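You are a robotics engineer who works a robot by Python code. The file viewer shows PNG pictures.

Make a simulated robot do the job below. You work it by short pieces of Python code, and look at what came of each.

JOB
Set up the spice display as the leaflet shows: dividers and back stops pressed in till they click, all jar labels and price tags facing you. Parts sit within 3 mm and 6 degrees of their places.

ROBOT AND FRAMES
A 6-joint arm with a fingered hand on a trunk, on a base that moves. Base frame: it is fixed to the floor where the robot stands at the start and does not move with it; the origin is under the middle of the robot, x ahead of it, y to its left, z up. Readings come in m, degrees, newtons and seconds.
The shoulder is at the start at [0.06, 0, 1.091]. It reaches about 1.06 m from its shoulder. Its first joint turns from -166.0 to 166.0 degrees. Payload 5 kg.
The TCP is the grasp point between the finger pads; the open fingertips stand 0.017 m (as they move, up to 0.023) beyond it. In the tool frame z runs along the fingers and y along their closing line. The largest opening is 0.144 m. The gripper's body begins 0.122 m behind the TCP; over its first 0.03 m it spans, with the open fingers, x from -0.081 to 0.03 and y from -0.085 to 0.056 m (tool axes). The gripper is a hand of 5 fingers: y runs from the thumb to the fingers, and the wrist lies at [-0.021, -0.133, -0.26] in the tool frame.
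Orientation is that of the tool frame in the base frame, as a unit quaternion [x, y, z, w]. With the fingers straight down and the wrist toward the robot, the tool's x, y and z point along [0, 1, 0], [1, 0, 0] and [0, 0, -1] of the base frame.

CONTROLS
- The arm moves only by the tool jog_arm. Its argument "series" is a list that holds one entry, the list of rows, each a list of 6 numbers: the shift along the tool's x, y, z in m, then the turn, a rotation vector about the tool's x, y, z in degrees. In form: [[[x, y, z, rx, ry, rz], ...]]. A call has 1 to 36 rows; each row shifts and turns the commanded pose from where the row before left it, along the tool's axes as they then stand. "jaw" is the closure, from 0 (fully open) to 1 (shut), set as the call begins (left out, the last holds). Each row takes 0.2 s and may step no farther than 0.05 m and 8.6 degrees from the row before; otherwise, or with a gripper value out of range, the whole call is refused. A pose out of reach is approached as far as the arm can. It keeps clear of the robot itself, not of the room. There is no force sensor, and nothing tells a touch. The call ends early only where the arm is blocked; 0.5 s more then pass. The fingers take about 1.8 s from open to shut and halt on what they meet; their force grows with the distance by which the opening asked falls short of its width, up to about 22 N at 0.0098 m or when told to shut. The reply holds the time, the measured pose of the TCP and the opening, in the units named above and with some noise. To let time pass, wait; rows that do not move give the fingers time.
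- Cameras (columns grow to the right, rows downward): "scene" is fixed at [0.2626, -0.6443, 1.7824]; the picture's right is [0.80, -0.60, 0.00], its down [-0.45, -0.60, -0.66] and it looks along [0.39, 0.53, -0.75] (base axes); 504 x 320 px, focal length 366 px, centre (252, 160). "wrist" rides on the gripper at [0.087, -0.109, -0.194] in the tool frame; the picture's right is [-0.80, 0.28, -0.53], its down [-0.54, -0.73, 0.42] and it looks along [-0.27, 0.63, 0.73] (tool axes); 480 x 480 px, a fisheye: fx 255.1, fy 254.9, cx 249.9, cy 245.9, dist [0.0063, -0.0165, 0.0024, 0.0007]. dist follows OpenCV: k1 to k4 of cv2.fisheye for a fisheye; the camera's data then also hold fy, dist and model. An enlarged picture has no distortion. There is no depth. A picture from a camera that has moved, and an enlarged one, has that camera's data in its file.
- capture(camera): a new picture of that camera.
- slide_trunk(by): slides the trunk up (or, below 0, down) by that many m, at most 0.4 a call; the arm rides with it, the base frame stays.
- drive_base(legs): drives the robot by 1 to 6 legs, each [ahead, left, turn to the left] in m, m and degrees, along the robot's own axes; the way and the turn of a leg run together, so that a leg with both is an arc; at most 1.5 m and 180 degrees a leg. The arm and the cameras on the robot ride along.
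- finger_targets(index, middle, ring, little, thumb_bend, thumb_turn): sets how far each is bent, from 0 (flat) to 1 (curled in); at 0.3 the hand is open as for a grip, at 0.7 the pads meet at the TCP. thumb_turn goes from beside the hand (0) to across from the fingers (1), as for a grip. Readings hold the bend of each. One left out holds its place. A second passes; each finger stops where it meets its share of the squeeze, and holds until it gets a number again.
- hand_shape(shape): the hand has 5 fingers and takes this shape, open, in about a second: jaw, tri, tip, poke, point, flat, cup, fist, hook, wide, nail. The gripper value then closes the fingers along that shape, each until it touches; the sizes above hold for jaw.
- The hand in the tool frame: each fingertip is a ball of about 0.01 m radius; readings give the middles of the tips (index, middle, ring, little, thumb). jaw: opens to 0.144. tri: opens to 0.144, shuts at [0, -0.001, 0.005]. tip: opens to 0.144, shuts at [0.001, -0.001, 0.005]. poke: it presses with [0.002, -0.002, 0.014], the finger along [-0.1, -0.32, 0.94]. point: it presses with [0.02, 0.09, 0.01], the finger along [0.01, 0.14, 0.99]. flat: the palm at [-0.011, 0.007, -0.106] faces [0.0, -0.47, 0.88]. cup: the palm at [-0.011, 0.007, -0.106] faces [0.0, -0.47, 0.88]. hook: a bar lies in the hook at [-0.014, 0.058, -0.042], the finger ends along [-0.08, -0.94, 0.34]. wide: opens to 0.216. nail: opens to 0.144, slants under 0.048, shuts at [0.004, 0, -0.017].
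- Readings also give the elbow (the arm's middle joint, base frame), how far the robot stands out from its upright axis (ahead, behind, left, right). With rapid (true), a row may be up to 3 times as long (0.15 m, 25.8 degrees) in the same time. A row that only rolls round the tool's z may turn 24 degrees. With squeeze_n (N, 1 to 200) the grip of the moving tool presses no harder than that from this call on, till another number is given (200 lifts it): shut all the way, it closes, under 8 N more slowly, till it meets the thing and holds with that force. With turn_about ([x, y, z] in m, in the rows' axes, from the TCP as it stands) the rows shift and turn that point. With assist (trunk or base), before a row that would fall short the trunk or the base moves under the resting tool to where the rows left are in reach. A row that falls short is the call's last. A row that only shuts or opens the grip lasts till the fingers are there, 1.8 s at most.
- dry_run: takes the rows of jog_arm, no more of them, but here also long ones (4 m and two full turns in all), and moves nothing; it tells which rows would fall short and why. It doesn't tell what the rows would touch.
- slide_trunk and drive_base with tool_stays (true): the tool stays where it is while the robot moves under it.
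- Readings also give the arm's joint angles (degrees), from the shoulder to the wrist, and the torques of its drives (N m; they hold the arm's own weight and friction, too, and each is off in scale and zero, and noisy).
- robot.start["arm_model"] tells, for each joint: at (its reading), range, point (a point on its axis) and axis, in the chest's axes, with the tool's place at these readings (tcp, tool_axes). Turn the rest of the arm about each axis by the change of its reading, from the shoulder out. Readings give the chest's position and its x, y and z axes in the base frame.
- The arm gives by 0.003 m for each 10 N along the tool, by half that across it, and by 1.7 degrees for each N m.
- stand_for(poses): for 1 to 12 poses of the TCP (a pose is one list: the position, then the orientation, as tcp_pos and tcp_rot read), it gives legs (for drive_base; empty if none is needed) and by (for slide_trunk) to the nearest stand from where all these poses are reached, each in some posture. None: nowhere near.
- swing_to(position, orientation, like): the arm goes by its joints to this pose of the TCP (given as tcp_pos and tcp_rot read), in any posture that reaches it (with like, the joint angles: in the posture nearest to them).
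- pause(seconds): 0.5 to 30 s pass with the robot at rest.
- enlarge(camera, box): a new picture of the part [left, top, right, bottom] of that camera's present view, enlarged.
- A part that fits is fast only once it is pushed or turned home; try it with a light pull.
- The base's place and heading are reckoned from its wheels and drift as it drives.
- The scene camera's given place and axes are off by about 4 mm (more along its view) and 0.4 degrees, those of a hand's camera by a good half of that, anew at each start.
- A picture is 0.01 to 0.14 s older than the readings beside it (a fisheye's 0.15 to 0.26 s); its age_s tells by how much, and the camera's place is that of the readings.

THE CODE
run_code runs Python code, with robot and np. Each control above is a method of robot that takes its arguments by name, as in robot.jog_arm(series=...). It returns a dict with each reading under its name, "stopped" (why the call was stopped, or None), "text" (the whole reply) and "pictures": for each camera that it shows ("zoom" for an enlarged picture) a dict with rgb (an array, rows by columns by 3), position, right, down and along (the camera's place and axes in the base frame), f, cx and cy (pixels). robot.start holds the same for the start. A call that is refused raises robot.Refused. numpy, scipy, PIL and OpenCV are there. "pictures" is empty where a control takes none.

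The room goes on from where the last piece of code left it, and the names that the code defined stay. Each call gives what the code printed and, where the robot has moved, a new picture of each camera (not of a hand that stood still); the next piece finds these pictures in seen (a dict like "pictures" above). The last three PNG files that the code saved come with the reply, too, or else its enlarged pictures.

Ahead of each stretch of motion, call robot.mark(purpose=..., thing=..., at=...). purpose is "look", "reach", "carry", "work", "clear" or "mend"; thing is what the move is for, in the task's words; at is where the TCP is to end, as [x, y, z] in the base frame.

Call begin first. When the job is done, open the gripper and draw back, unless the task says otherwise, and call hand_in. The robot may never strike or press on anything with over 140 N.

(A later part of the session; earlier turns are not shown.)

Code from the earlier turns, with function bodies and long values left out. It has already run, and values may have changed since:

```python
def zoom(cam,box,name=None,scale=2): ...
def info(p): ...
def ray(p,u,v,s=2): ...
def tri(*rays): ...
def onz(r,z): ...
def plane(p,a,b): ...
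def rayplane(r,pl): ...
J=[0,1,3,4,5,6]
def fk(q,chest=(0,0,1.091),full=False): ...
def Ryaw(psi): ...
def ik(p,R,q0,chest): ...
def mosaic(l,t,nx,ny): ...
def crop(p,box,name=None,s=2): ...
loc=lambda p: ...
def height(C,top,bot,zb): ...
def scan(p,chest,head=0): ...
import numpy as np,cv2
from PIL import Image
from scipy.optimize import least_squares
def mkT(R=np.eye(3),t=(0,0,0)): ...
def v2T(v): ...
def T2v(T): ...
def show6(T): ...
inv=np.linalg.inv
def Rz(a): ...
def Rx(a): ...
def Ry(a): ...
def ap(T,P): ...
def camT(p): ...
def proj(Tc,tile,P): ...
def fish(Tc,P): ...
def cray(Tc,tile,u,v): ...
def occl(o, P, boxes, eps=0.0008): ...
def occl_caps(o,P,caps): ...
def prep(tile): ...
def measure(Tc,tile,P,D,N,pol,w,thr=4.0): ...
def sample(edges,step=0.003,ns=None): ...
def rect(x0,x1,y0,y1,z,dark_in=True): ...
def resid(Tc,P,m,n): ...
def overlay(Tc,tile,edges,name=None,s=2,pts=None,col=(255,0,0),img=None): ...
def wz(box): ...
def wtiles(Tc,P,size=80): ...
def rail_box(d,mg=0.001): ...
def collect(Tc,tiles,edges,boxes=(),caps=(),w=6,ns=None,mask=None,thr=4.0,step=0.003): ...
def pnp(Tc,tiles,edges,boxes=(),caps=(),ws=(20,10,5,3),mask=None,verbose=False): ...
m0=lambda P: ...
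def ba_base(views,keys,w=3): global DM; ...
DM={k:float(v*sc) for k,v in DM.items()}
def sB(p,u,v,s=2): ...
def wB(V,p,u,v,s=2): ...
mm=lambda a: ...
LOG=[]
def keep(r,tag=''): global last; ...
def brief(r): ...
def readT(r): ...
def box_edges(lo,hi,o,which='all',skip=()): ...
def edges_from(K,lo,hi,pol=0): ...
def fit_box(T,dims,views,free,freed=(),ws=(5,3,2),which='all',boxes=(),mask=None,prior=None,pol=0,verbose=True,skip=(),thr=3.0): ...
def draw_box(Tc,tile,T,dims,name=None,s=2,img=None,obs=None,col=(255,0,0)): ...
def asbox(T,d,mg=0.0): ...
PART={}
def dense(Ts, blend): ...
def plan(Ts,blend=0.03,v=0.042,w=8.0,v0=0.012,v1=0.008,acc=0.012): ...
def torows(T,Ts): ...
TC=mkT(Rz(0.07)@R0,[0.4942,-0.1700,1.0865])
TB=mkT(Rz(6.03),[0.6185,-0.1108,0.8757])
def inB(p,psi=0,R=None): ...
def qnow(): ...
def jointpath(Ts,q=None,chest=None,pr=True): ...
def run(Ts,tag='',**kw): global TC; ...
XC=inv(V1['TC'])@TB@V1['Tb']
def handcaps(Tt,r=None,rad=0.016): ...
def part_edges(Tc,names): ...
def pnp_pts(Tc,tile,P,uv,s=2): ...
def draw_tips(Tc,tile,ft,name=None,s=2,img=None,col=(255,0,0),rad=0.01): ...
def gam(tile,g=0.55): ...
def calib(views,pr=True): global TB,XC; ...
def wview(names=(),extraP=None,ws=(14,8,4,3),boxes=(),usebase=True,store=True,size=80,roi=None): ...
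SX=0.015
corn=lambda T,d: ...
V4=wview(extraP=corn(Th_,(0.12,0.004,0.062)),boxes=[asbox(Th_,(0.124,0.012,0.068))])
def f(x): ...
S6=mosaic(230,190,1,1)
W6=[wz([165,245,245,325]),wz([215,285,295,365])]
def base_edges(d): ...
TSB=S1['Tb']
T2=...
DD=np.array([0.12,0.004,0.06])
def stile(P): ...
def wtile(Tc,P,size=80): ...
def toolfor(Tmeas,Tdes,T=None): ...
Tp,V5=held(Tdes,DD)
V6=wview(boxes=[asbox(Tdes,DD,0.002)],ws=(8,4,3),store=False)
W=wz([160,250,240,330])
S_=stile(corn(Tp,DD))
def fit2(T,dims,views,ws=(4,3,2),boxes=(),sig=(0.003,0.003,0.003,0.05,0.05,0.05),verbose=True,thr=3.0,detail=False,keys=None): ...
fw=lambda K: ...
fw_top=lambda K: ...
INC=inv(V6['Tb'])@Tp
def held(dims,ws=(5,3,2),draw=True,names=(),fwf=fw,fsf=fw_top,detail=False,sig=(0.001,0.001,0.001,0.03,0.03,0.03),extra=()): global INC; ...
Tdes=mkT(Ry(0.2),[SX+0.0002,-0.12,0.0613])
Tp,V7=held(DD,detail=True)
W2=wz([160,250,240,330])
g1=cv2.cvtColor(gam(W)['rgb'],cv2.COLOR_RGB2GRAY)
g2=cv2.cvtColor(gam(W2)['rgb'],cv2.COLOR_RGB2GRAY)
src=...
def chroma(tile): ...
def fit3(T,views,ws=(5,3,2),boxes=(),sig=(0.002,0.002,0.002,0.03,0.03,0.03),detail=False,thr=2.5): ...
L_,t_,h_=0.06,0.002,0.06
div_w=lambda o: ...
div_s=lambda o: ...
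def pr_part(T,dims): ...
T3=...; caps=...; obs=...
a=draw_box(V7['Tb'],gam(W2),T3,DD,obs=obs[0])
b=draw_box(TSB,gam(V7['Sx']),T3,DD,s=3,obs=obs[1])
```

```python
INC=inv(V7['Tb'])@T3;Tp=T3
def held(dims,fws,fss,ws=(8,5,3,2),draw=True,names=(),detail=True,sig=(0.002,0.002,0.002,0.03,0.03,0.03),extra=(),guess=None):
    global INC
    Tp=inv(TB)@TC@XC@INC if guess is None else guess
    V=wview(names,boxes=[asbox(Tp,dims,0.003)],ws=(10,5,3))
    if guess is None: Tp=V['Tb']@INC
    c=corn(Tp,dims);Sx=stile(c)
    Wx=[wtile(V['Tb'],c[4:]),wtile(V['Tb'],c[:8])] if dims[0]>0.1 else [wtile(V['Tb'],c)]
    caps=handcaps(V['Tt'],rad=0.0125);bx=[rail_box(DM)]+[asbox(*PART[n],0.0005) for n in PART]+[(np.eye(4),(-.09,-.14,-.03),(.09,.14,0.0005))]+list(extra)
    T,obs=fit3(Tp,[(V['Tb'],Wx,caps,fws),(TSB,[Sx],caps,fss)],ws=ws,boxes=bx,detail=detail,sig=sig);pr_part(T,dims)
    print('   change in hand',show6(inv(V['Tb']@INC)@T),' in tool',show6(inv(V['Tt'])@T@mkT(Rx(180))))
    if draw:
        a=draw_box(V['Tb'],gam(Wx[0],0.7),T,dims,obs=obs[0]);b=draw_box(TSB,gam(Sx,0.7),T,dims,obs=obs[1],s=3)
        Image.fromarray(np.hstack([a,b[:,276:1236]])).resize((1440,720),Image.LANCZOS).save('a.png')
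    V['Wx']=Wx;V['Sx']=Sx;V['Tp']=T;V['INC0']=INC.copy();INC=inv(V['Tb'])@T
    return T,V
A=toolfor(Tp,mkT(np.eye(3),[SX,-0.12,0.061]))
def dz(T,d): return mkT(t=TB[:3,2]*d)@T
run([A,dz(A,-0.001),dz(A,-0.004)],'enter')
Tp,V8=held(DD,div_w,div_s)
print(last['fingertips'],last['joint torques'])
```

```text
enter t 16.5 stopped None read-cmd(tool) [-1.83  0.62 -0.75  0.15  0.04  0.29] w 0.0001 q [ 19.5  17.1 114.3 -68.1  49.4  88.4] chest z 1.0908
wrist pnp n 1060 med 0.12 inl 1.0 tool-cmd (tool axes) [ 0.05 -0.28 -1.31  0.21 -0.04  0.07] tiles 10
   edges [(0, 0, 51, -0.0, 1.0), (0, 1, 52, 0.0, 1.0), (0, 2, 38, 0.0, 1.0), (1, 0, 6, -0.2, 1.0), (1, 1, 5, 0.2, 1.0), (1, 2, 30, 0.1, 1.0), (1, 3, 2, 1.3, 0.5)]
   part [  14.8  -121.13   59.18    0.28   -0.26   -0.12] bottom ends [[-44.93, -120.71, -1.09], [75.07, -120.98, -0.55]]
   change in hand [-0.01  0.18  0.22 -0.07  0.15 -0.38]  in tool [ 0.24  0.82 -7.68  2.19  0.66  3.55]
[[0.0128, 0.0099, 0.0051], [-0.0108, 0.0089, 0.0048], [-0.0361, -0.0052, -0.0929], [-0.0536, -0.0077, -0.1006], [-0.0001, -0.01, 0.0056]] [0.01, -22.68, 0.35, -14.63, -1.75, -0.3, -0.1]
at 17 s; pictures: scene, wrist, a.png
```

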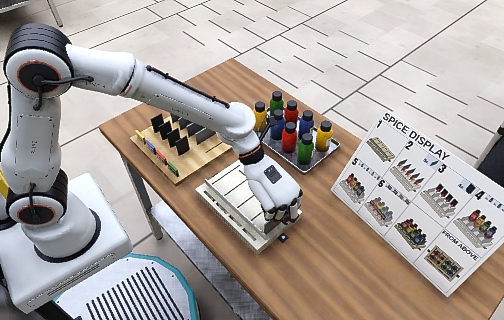

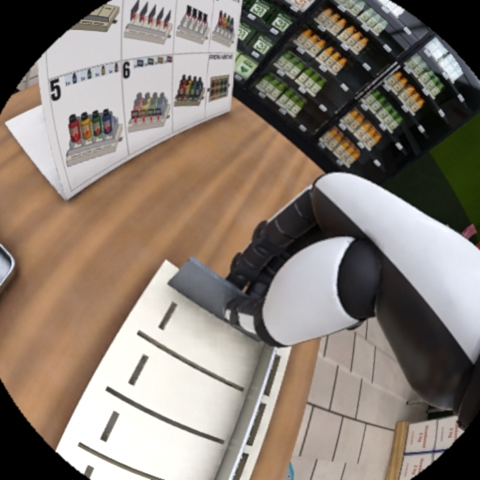

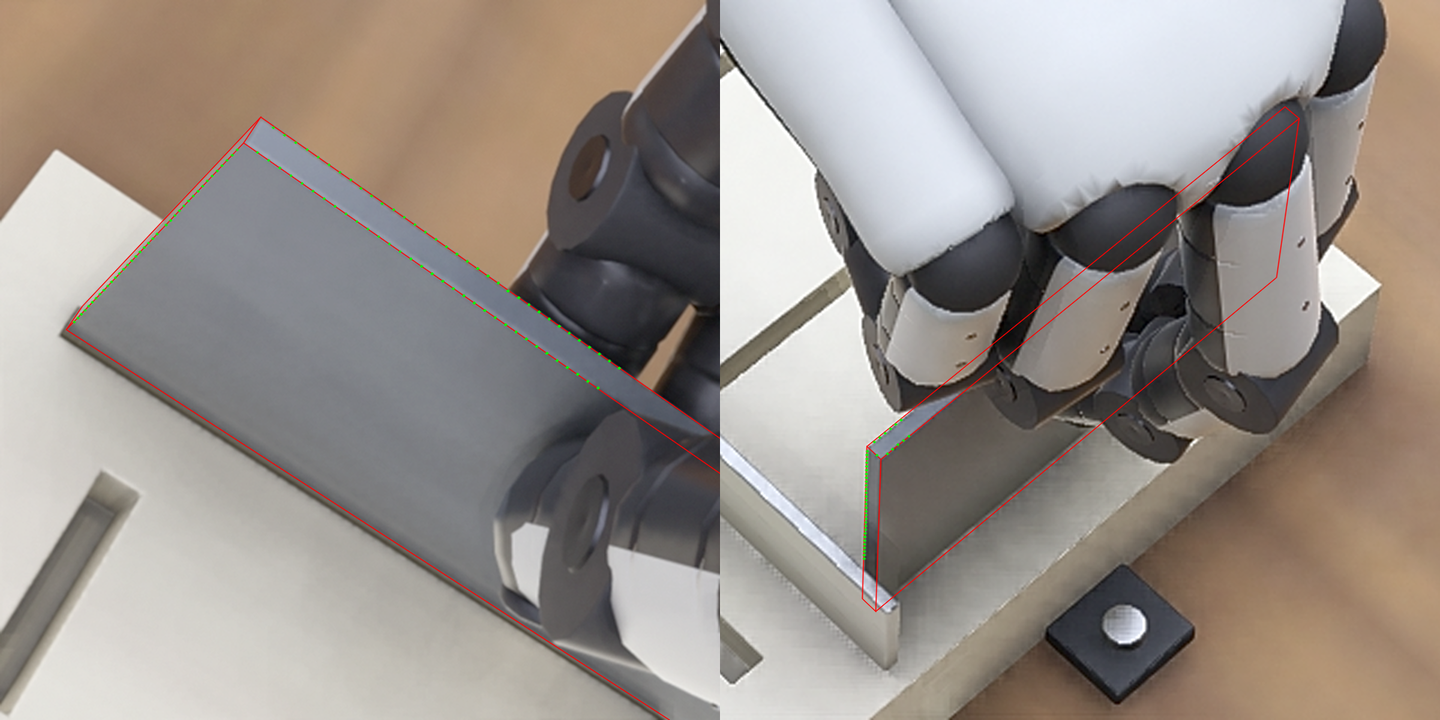

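```python
r=keep(robot.pause(seconds=0.5),'pause');print(r['t'],show6(inv(TC)@readT(r)),r['joint angles'],r['joint torques'],r['fingertips'])
Tp,V9=held(DD,div_w,div_s)
```

```text
17.0 [-1.74  0.64 -0.95  0.25  0.17  0.06] [19.5, 17.1, 0.0, 114.3, -68.1, 49.4, 88.4] [0.38, -23.59, 0.27, -15.1, -1.7, -0.31, -0.21] [[0.0128, 0.0099, 0.0051], [-0.0108, 0.0089, 0.0048], [-0.0361, -0.0052, -0.0929], [-0.0536, -0.0077, -0.1006], [-0.0001, -0.01, 0.0056]]
wrist pnp n 1059 med 0.13 inl 1.0 tool-cmd (tool axes) [ 0.06 -0.49  0.1   0.18 -0.06  0.05] tiles 10
   edges [(0, 0, 50, -0.1, 1.0), (0, 1, 52, 0.0, 1.0), (0, 2, 37, 0.0, 1.0), (1, 0, 6, -0.1, 1.0), (1, 1, 5, 0.2, 1.0), (1, 2, 29, -0.1, 1.0), (1, 3, 2, 0.8, 0.5)]
   part [  14.83 -120.81   58.01   -0.09   -0.24   -0.09] bottom ends [[-44.92, -120.81, -2.24], [75.08, -120.99, -1.74]]
   change in hand [ 0.04  0.16  0.25 -0.34 -0.    0.02]  in tool [ 0.29  0.67 -7.93  1.85  0.65  3.54]
at 17 s; pictures: scene, wrist, a.png
```

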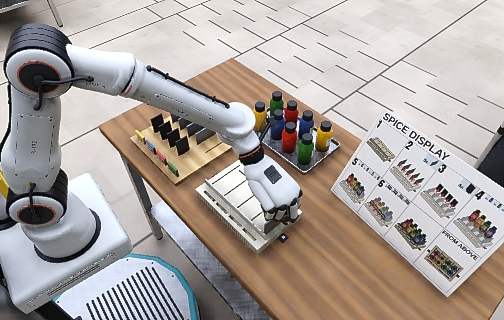

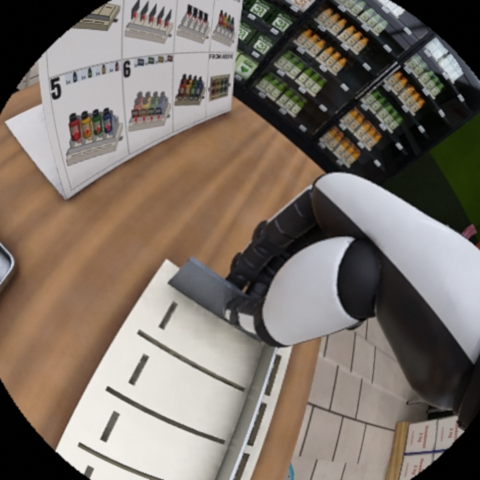

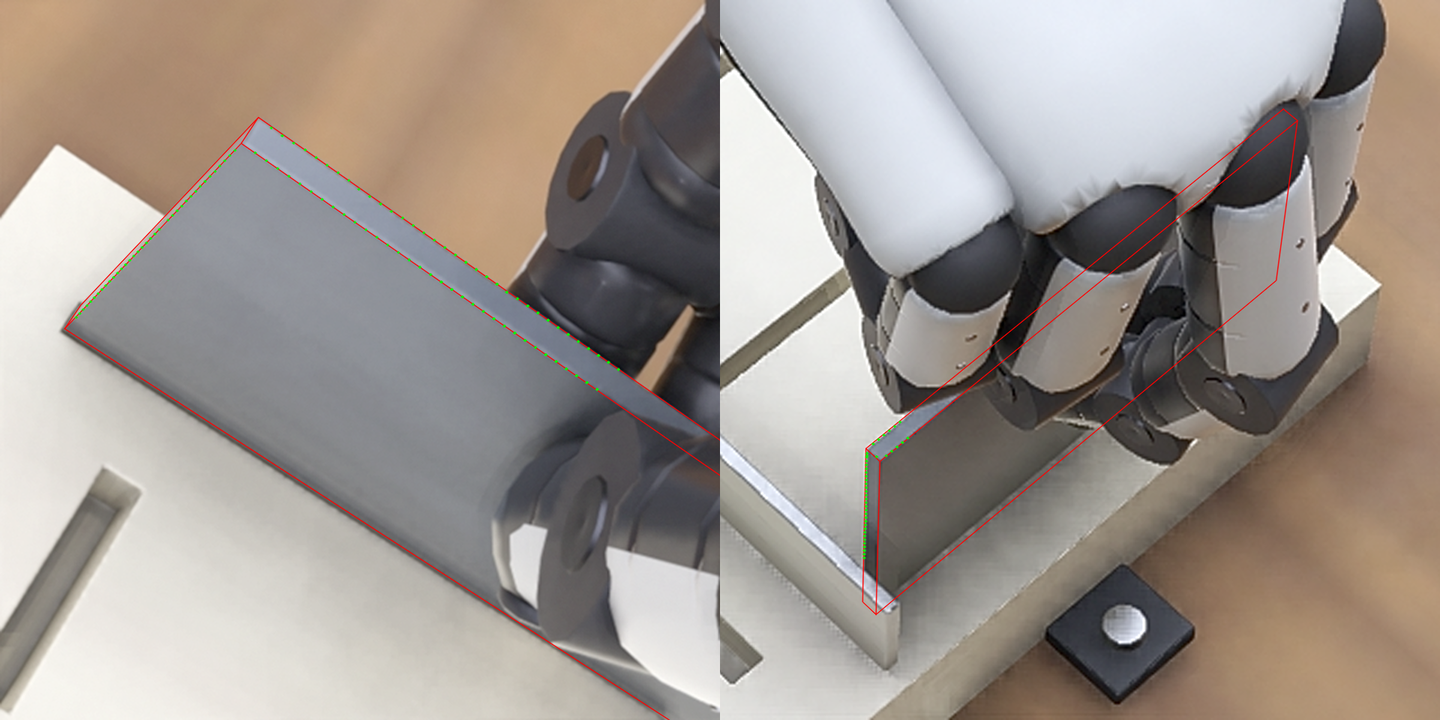

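```python
t1=wtile(V9['Tb'],[(-0.045,0,0),(-0.03,0,-0.02)]);t2=wtile(V9['Tb'],[(0.0585,-0.045,0),(0.0585,-0.075,0)])
E1=[((-0.0455,-0.0025,-k*0.005),(-0.0455,-0.006,-k*0.005)) for k in range(5)]
E2=[((0.0555,-0.0455,-k*0.005),(0.053,-0.0455,-k*0.005)) for k in range(5)]
def cropat(Tc,t,P,r=60):
    u=proj(Tc,t,np.array(P)).astype(int);return crop({k:v for k,v in t.items() if k not in('g','ct')},(max(0,u[0]-r),max(0,u[1]-r),u[0]+r,u[1]+r))
a=overlay(V9['Tb'],gam(cropat(V9['Tb'],t1,(-0.045,0,-0.005)),0.6),E1,s=6);b=overlay(V9['Tb'],gam(cropat(V9['Tb'],t2,(0.0585,-0.0455,-0.005)),0.6),E2,s=6)
Image.fromarray(a).save('a.png');Image.fromarray(b).save('b.png')
```

```text
at 17 s; pictures: a.png, b.png
```

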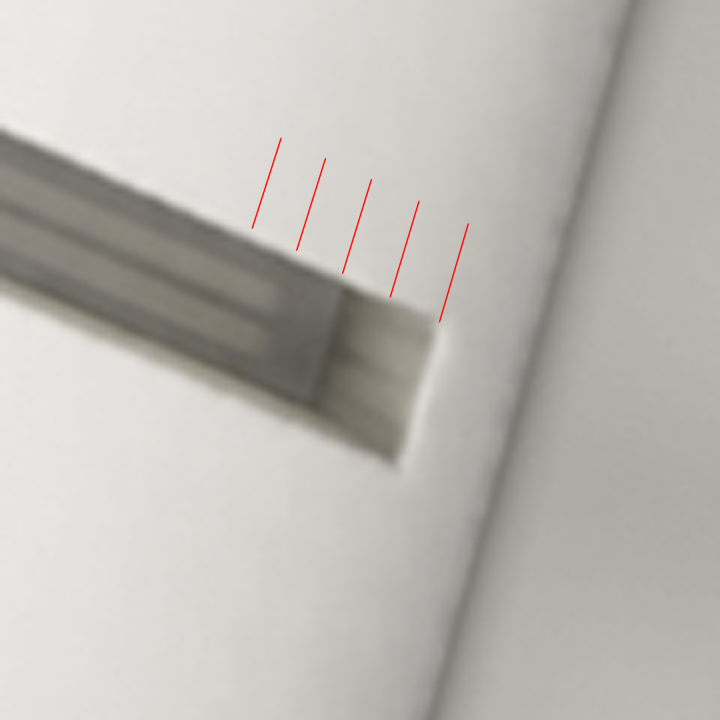

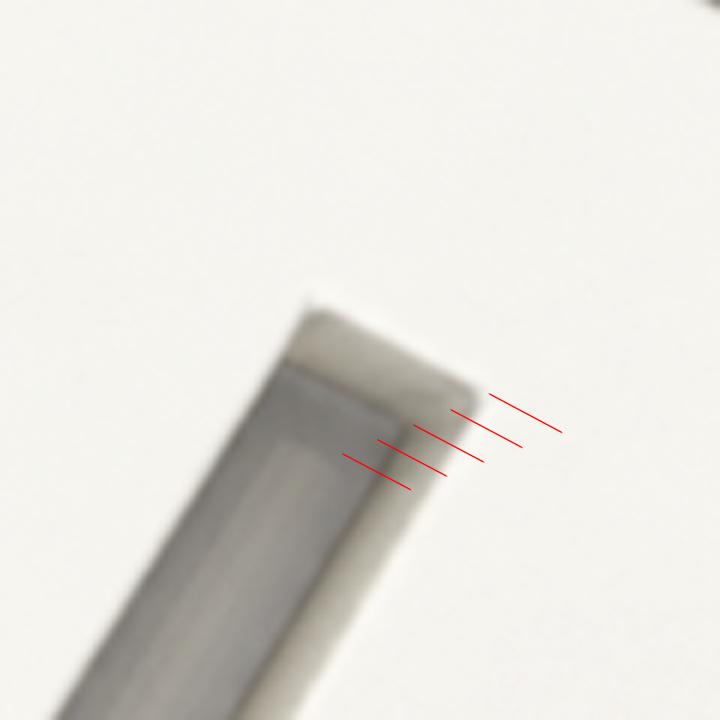

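```python
def force(r,r0):
    q=np.array(r['joint angles'])[J];T,pts,axs=fk(q,r['chest position'],True)
    Jv=np.cross(axs,T[:3,3]-pts);dt=(np.array(r['joint torques'])-np.array(r0['joint torques']))[J]
    w=np.array([1,1,1,3,3,3.]);F=np.linalg.lstsq(Jv*w[:,None],dt*w,rcond=None)[0]
    return (TB[:3,:3].T@F).round(1)
rfree=last
robot.mark(purpose='work',thing='first divider',at=list(dz(TC,-0.008)[:3,3]))
A=mkT(t=TB[:3,1]*0.0006)@TC
run([dz(A,-0.003),dz(A,-0.006),dz(A,-0.009),dz(A,-0.012),dz(A,-0.012),dz(A,-0.012)],'press')
print('force by arm',force(last,rfree),last['fingertips'])
Tp,V=held(DD,div_w,div_s)
```

```text
press t 18.3 stopped None read-cmd(tool) [-0.81  1.53 -6.93 -0.11  0.37  0.07] w 0.0001 q [ 19.5  17.8 114.6 -69.   48.5  90.2] chest z 1.0904
force by arm [  0.4  -0.2 -11.2] [[0.0116, 0.0096, 0.0052], [-0.0126, 0.0082, 0.0053], [-0.0361, -0.0052, -0.0929], [-0.0536, -0.0077, -0.1006], [0.0001, -0.0102, 0.0052]]
wrist pnp n 1067 med 0.11 inl 1.0 tool-cmd (tool axes) [ 0.64 -0.3  -5.24  0.04  0.2  -0.05] tiles 11
   edges [(0, 0, 50, -0.2, 1.0), (0, 1, 50, 0.1, 1.0), (0, 2, 35, -0.0, 1.0), (1, 0, 6, -0.1, 1.0), (1, 1, 5, 0.2, 1.0), (1, 2, 25, -0.1, 1.0), (1, 3, 2, -0.7, 1.0)]
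   part [  15.04 -120.08   51.96   -0.42    0.3    -0.45] bottom ends [[-45.28, -120.05, -7.72], [74.72, -121.0, -8.36]]
   change in hand [-0.36  0.06  0.61 -0.21  0.81 -0.47]  in tool [-0.07  0.61 -8.54  1.67 -0.17  3.99]
at 18 s; pictures: scene, wrist, a.png
```

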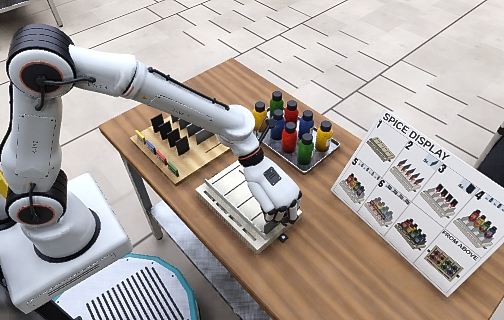

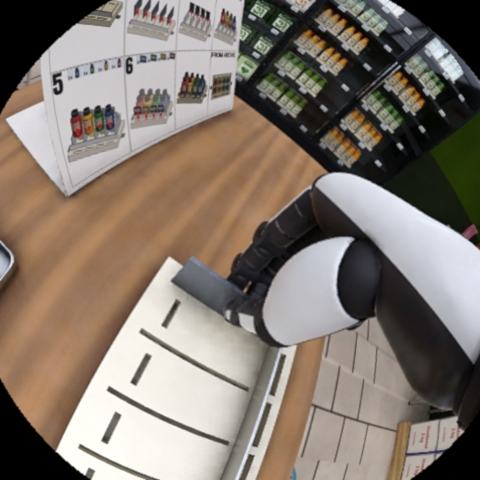

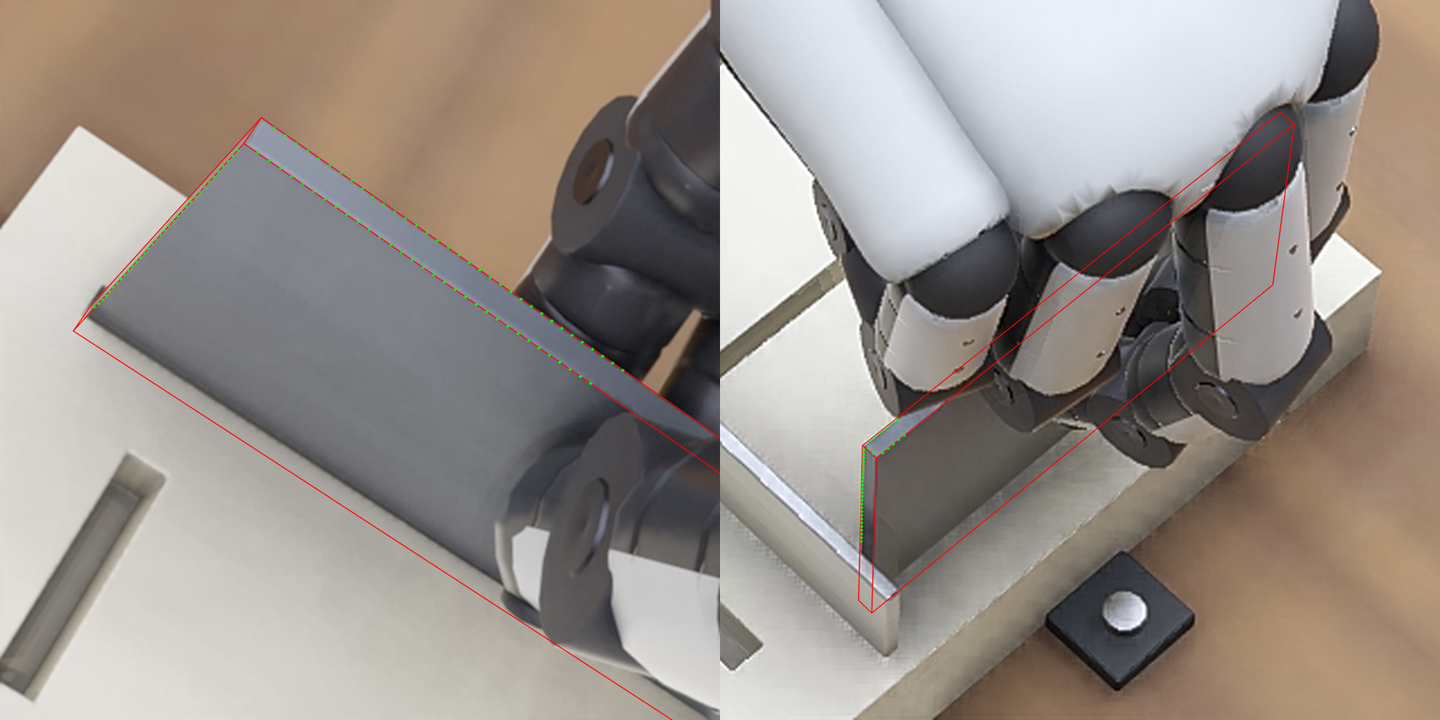

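```python
A=TC.copy()
run([dz(A,-0.002),dz(A,-0.004),dz(A,-0.004),dz(A,-0.004)],'press')
print('force by arm',force(last,rfree),last['fingertips'])
Tp,V=held(DD,div_w,div_s)
```

```text
press t 19.3 stopped None read-cmd(tool) [ -0.61   1.5  -10.63  -0.12   0.48   0.18] w 0.0001 q [ 19.4  17.9 114.6 -69.1  48.5  90.5] chest z 1.0903
force by arm [  1.8  -3.  -19.8] [[0.0116, 0.0102, 0.0051], [-0.0129, 0.0078, 0.005], [-0.0361, -0.0052, -0.0929], [-0.0536, -0.0077, -0.1006], [0.0001, -0.0102, 0.0052]]
wrist pnp n 861 med 0.12 inl 1.0 tool-cmd (tool axes) [ 0.72 -0.32 -8.93 -0.05  0.34 -0.03] tiles 10
   edges [(0, 0, 50, -0.1, 1.0), (0, 1, 50, 0.1, 1.0), (0, 2, 35, -0.0, 0.9), (1, 0, 6, -0.1, 1.0), (1, 1, 5, 0.2, 1.0), (1, 2, 25, -0.1, 1.0), (1, 3, 2, 0.6, 0.5)]
   part [  15.   -120.12   51.89   -0.58    0.25   -0.51] bottom ends [[-45.26, -120.19, -7.85], [74.74, -121.26, -8.37]]
   change in hand [-0.11 -0.21  0.23 -0.07  0.09 -0.04]  in tool [-0.2   0.82 -8.77  1.61 -0.27  4.03]
at 19 s; pictures: scene, wrist, a.png
```

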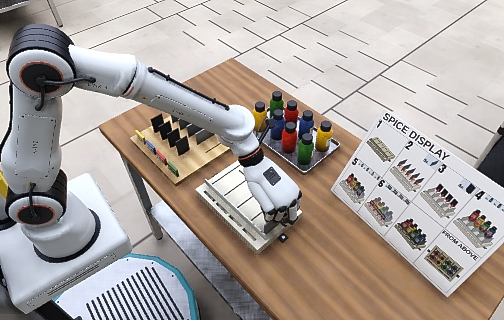

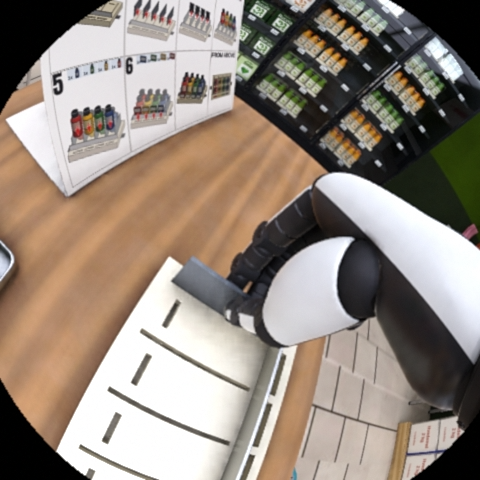

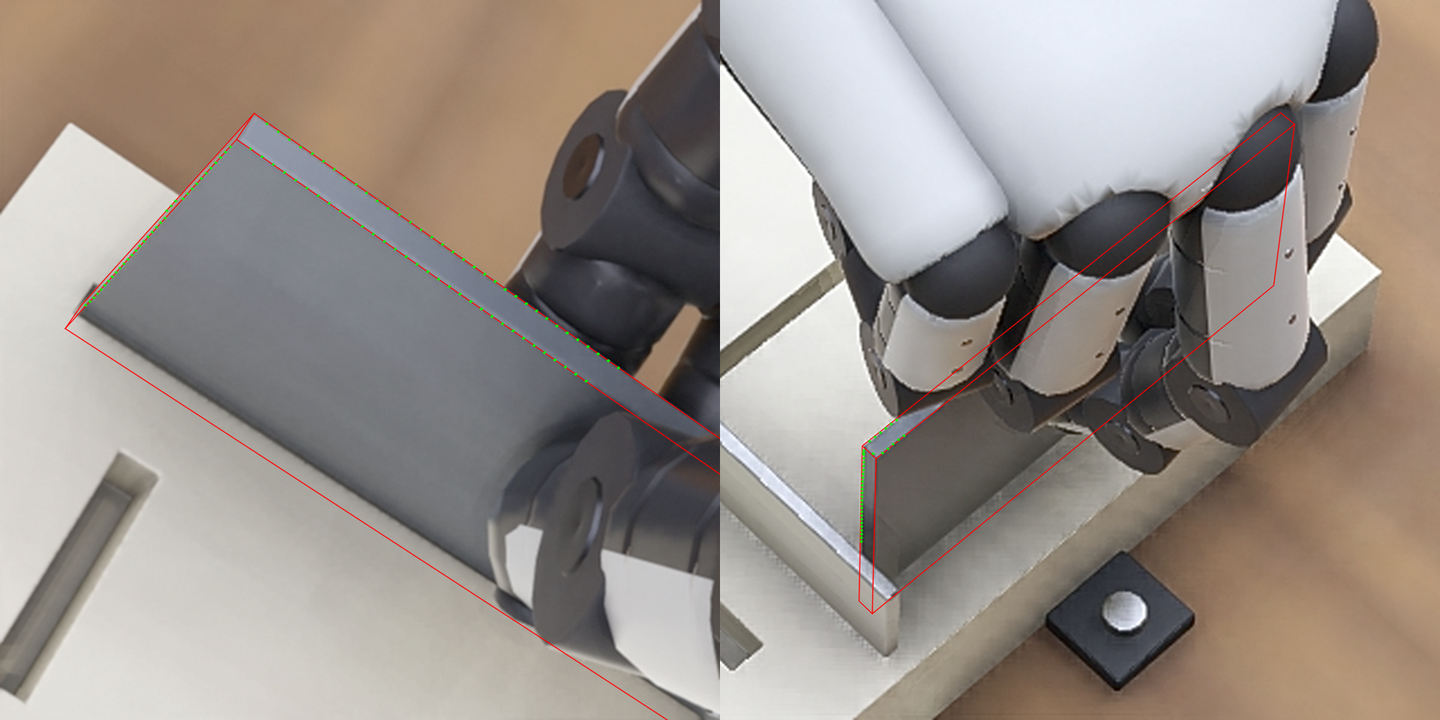

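```python
A=TC.copy()
run([dz(A,-0.0025),dz(A,-0.005),dz(A,-0.005),dz(A,-0.005)],'press')
print('force by arm',force(last,rfree),last['fingertips'])
Tp,V=held(DD,div_w,div_s)
```

```text
press t 20.2 stopped None read-cmd(tool) [ -1.17   1.83 -13.52  -0.24   0.59   0.07] w 0.0001 q [ 19.4  18.1 114.6 -69.4  48.4  90.9] chest z 1.0916
force by arm [  3.3  -2.4 -27.9] [[0.0116, 0.0102, 0.0051], [-0.0129, 0.0078, 0.005], [-0.0361, -0.0052, -0.0929], [-0.0536, -0.0077, -0.1006], [0.0001, -0.0102, 0.0052]]
wrist pnp n 1027 med 0.12 inl 1.0 tool-cmd (tool axes) [  0.94  -0.08 -13.37  -0.17   0.39   0.01] tiles 10
   edges [(0, 0, 49, -0.1, 1.0), (0, 1, 50, 0.1, 1.0), (0, 2, 35, -0.0, 1.0), (1, 0, 6, -0.1, 1.0), (1, 1, 5, 0.2, 1.0), (1, 2, 25, -0.1, 1.0), (1, 3, 2, -0.7, 1.0)]
   part [  15.07 -120.11   51.88   -0.55    0.3    -0.51] bottom ends [[-45.25, -120.15, -7.8], [74.74, -121.23, -8.44]]
   change in hand [-0.18  0.04  0.54  0.14  0.11  0.03]  in tool [-0.38  0.78 -9.32  1.75 -0.38  4.  ]
at 20 s; pictures: scene, wrist, a.png
```

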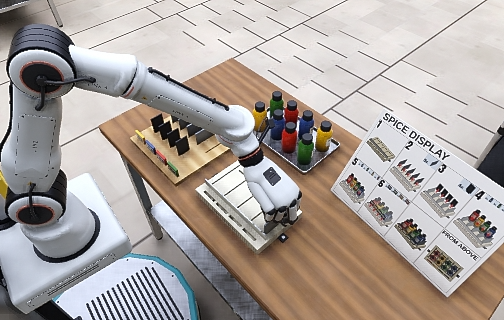

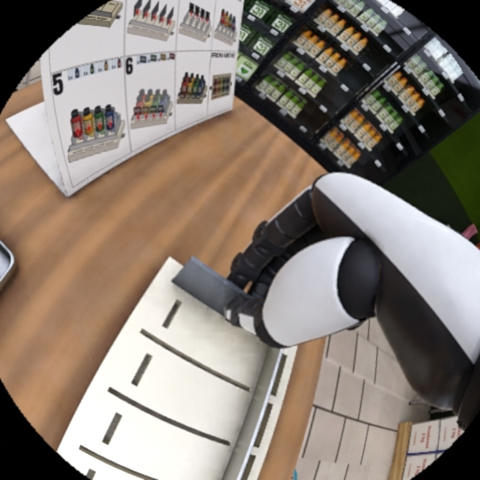

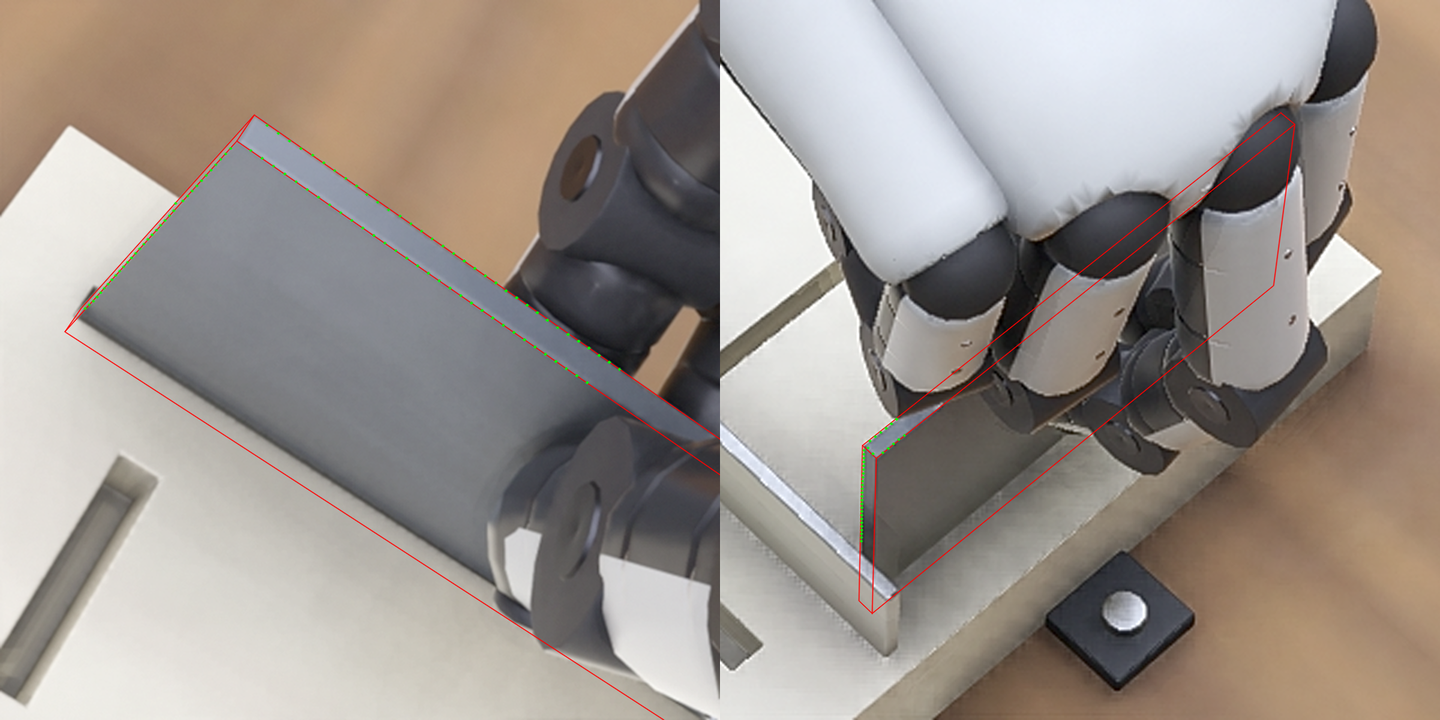

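```python
A=TC.copy()
run([dz(A,0.006),dz(A,0.012),dz(A,0.015),dz(A,0.017),dz(A,0.017),dz(A,0.017)],'pull')
print('force by arm',force(last,rfree),last['fingertips'])
Tp,V=held(DD,div_w,div_s)
```

```text
pull t 21.5 stopped None read-cmd(tool) [-1.43  1.01  1.36  0.15  0.04  0.17] w 0.0001 q [ 19.4  17.6 114.5 -68.6  49.   89.4] chest z 1.0904
force by arm [-2.  -1.5  4.1] [[0.0116, 0.0102, 0.0051], [-0.0128, 0.0092, 0.0065], [-0.0361, -0.0052, -0.0929], [-0.0536, -0.0077, -0.1006], [0.0001, -0.0102, 0.0052]]
wrist pnp n 1093 med 0.14 inl 1.0 tool-cmd (tool axes) [ 0.43 -0.91  2.18  0.19 -0.11  0.03] tiles 11
   edges [(0, 0, 50, -0.2, 1.0), (0, 1, 52, 0.1, 1.0), (0, 2, 35, -0.0, 1.0), (1, 0, 6, -0.1, 1.0), (1, 1, 5, 0.2, 1.0), (1, 2, 25, -0.1, 1.0), (1, 3, 2, 0.9, 0.5)]
   part [  14.94 -120.07   51.94   -0.54    0.21   -0.46] bottom ends [[-45.29, -120.15, -7.83], [74.71, -121.11, -8.27]]
   change in hand [ 0.44 -0.11 -1.36 -0.31 -0.62  0.09]  in tool [ 0.04  0.87 -7.95  1.41  0.23  3.92]
at 22 s; pictures: scene, wrist, a.png
```

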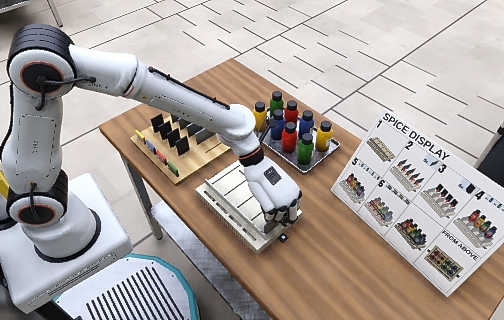

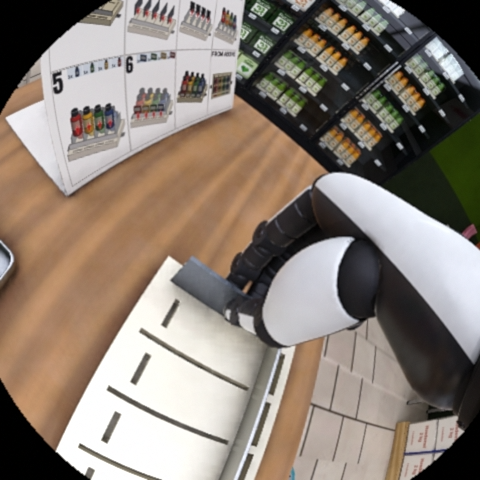

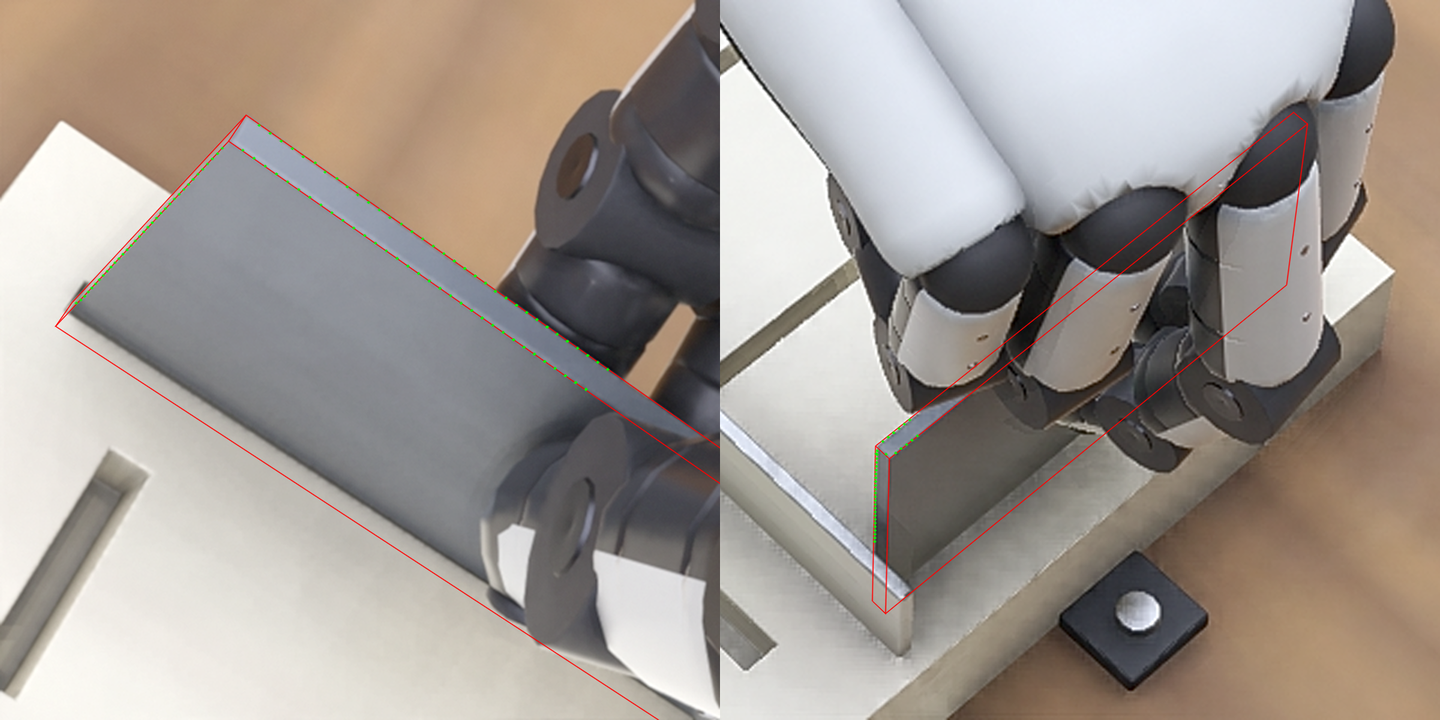

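```python
Vl=V
L3=zoom('scene',[430,178,490,222],'a.png',3)
Lw=zoom('wrist',[140,0,230,70],'b.png',3)
Lw2=zoom('wrist',[100,60,230,150],'c.png',3)
```

```text
at 22 s; pictures: a.png, b.png, c.png
```

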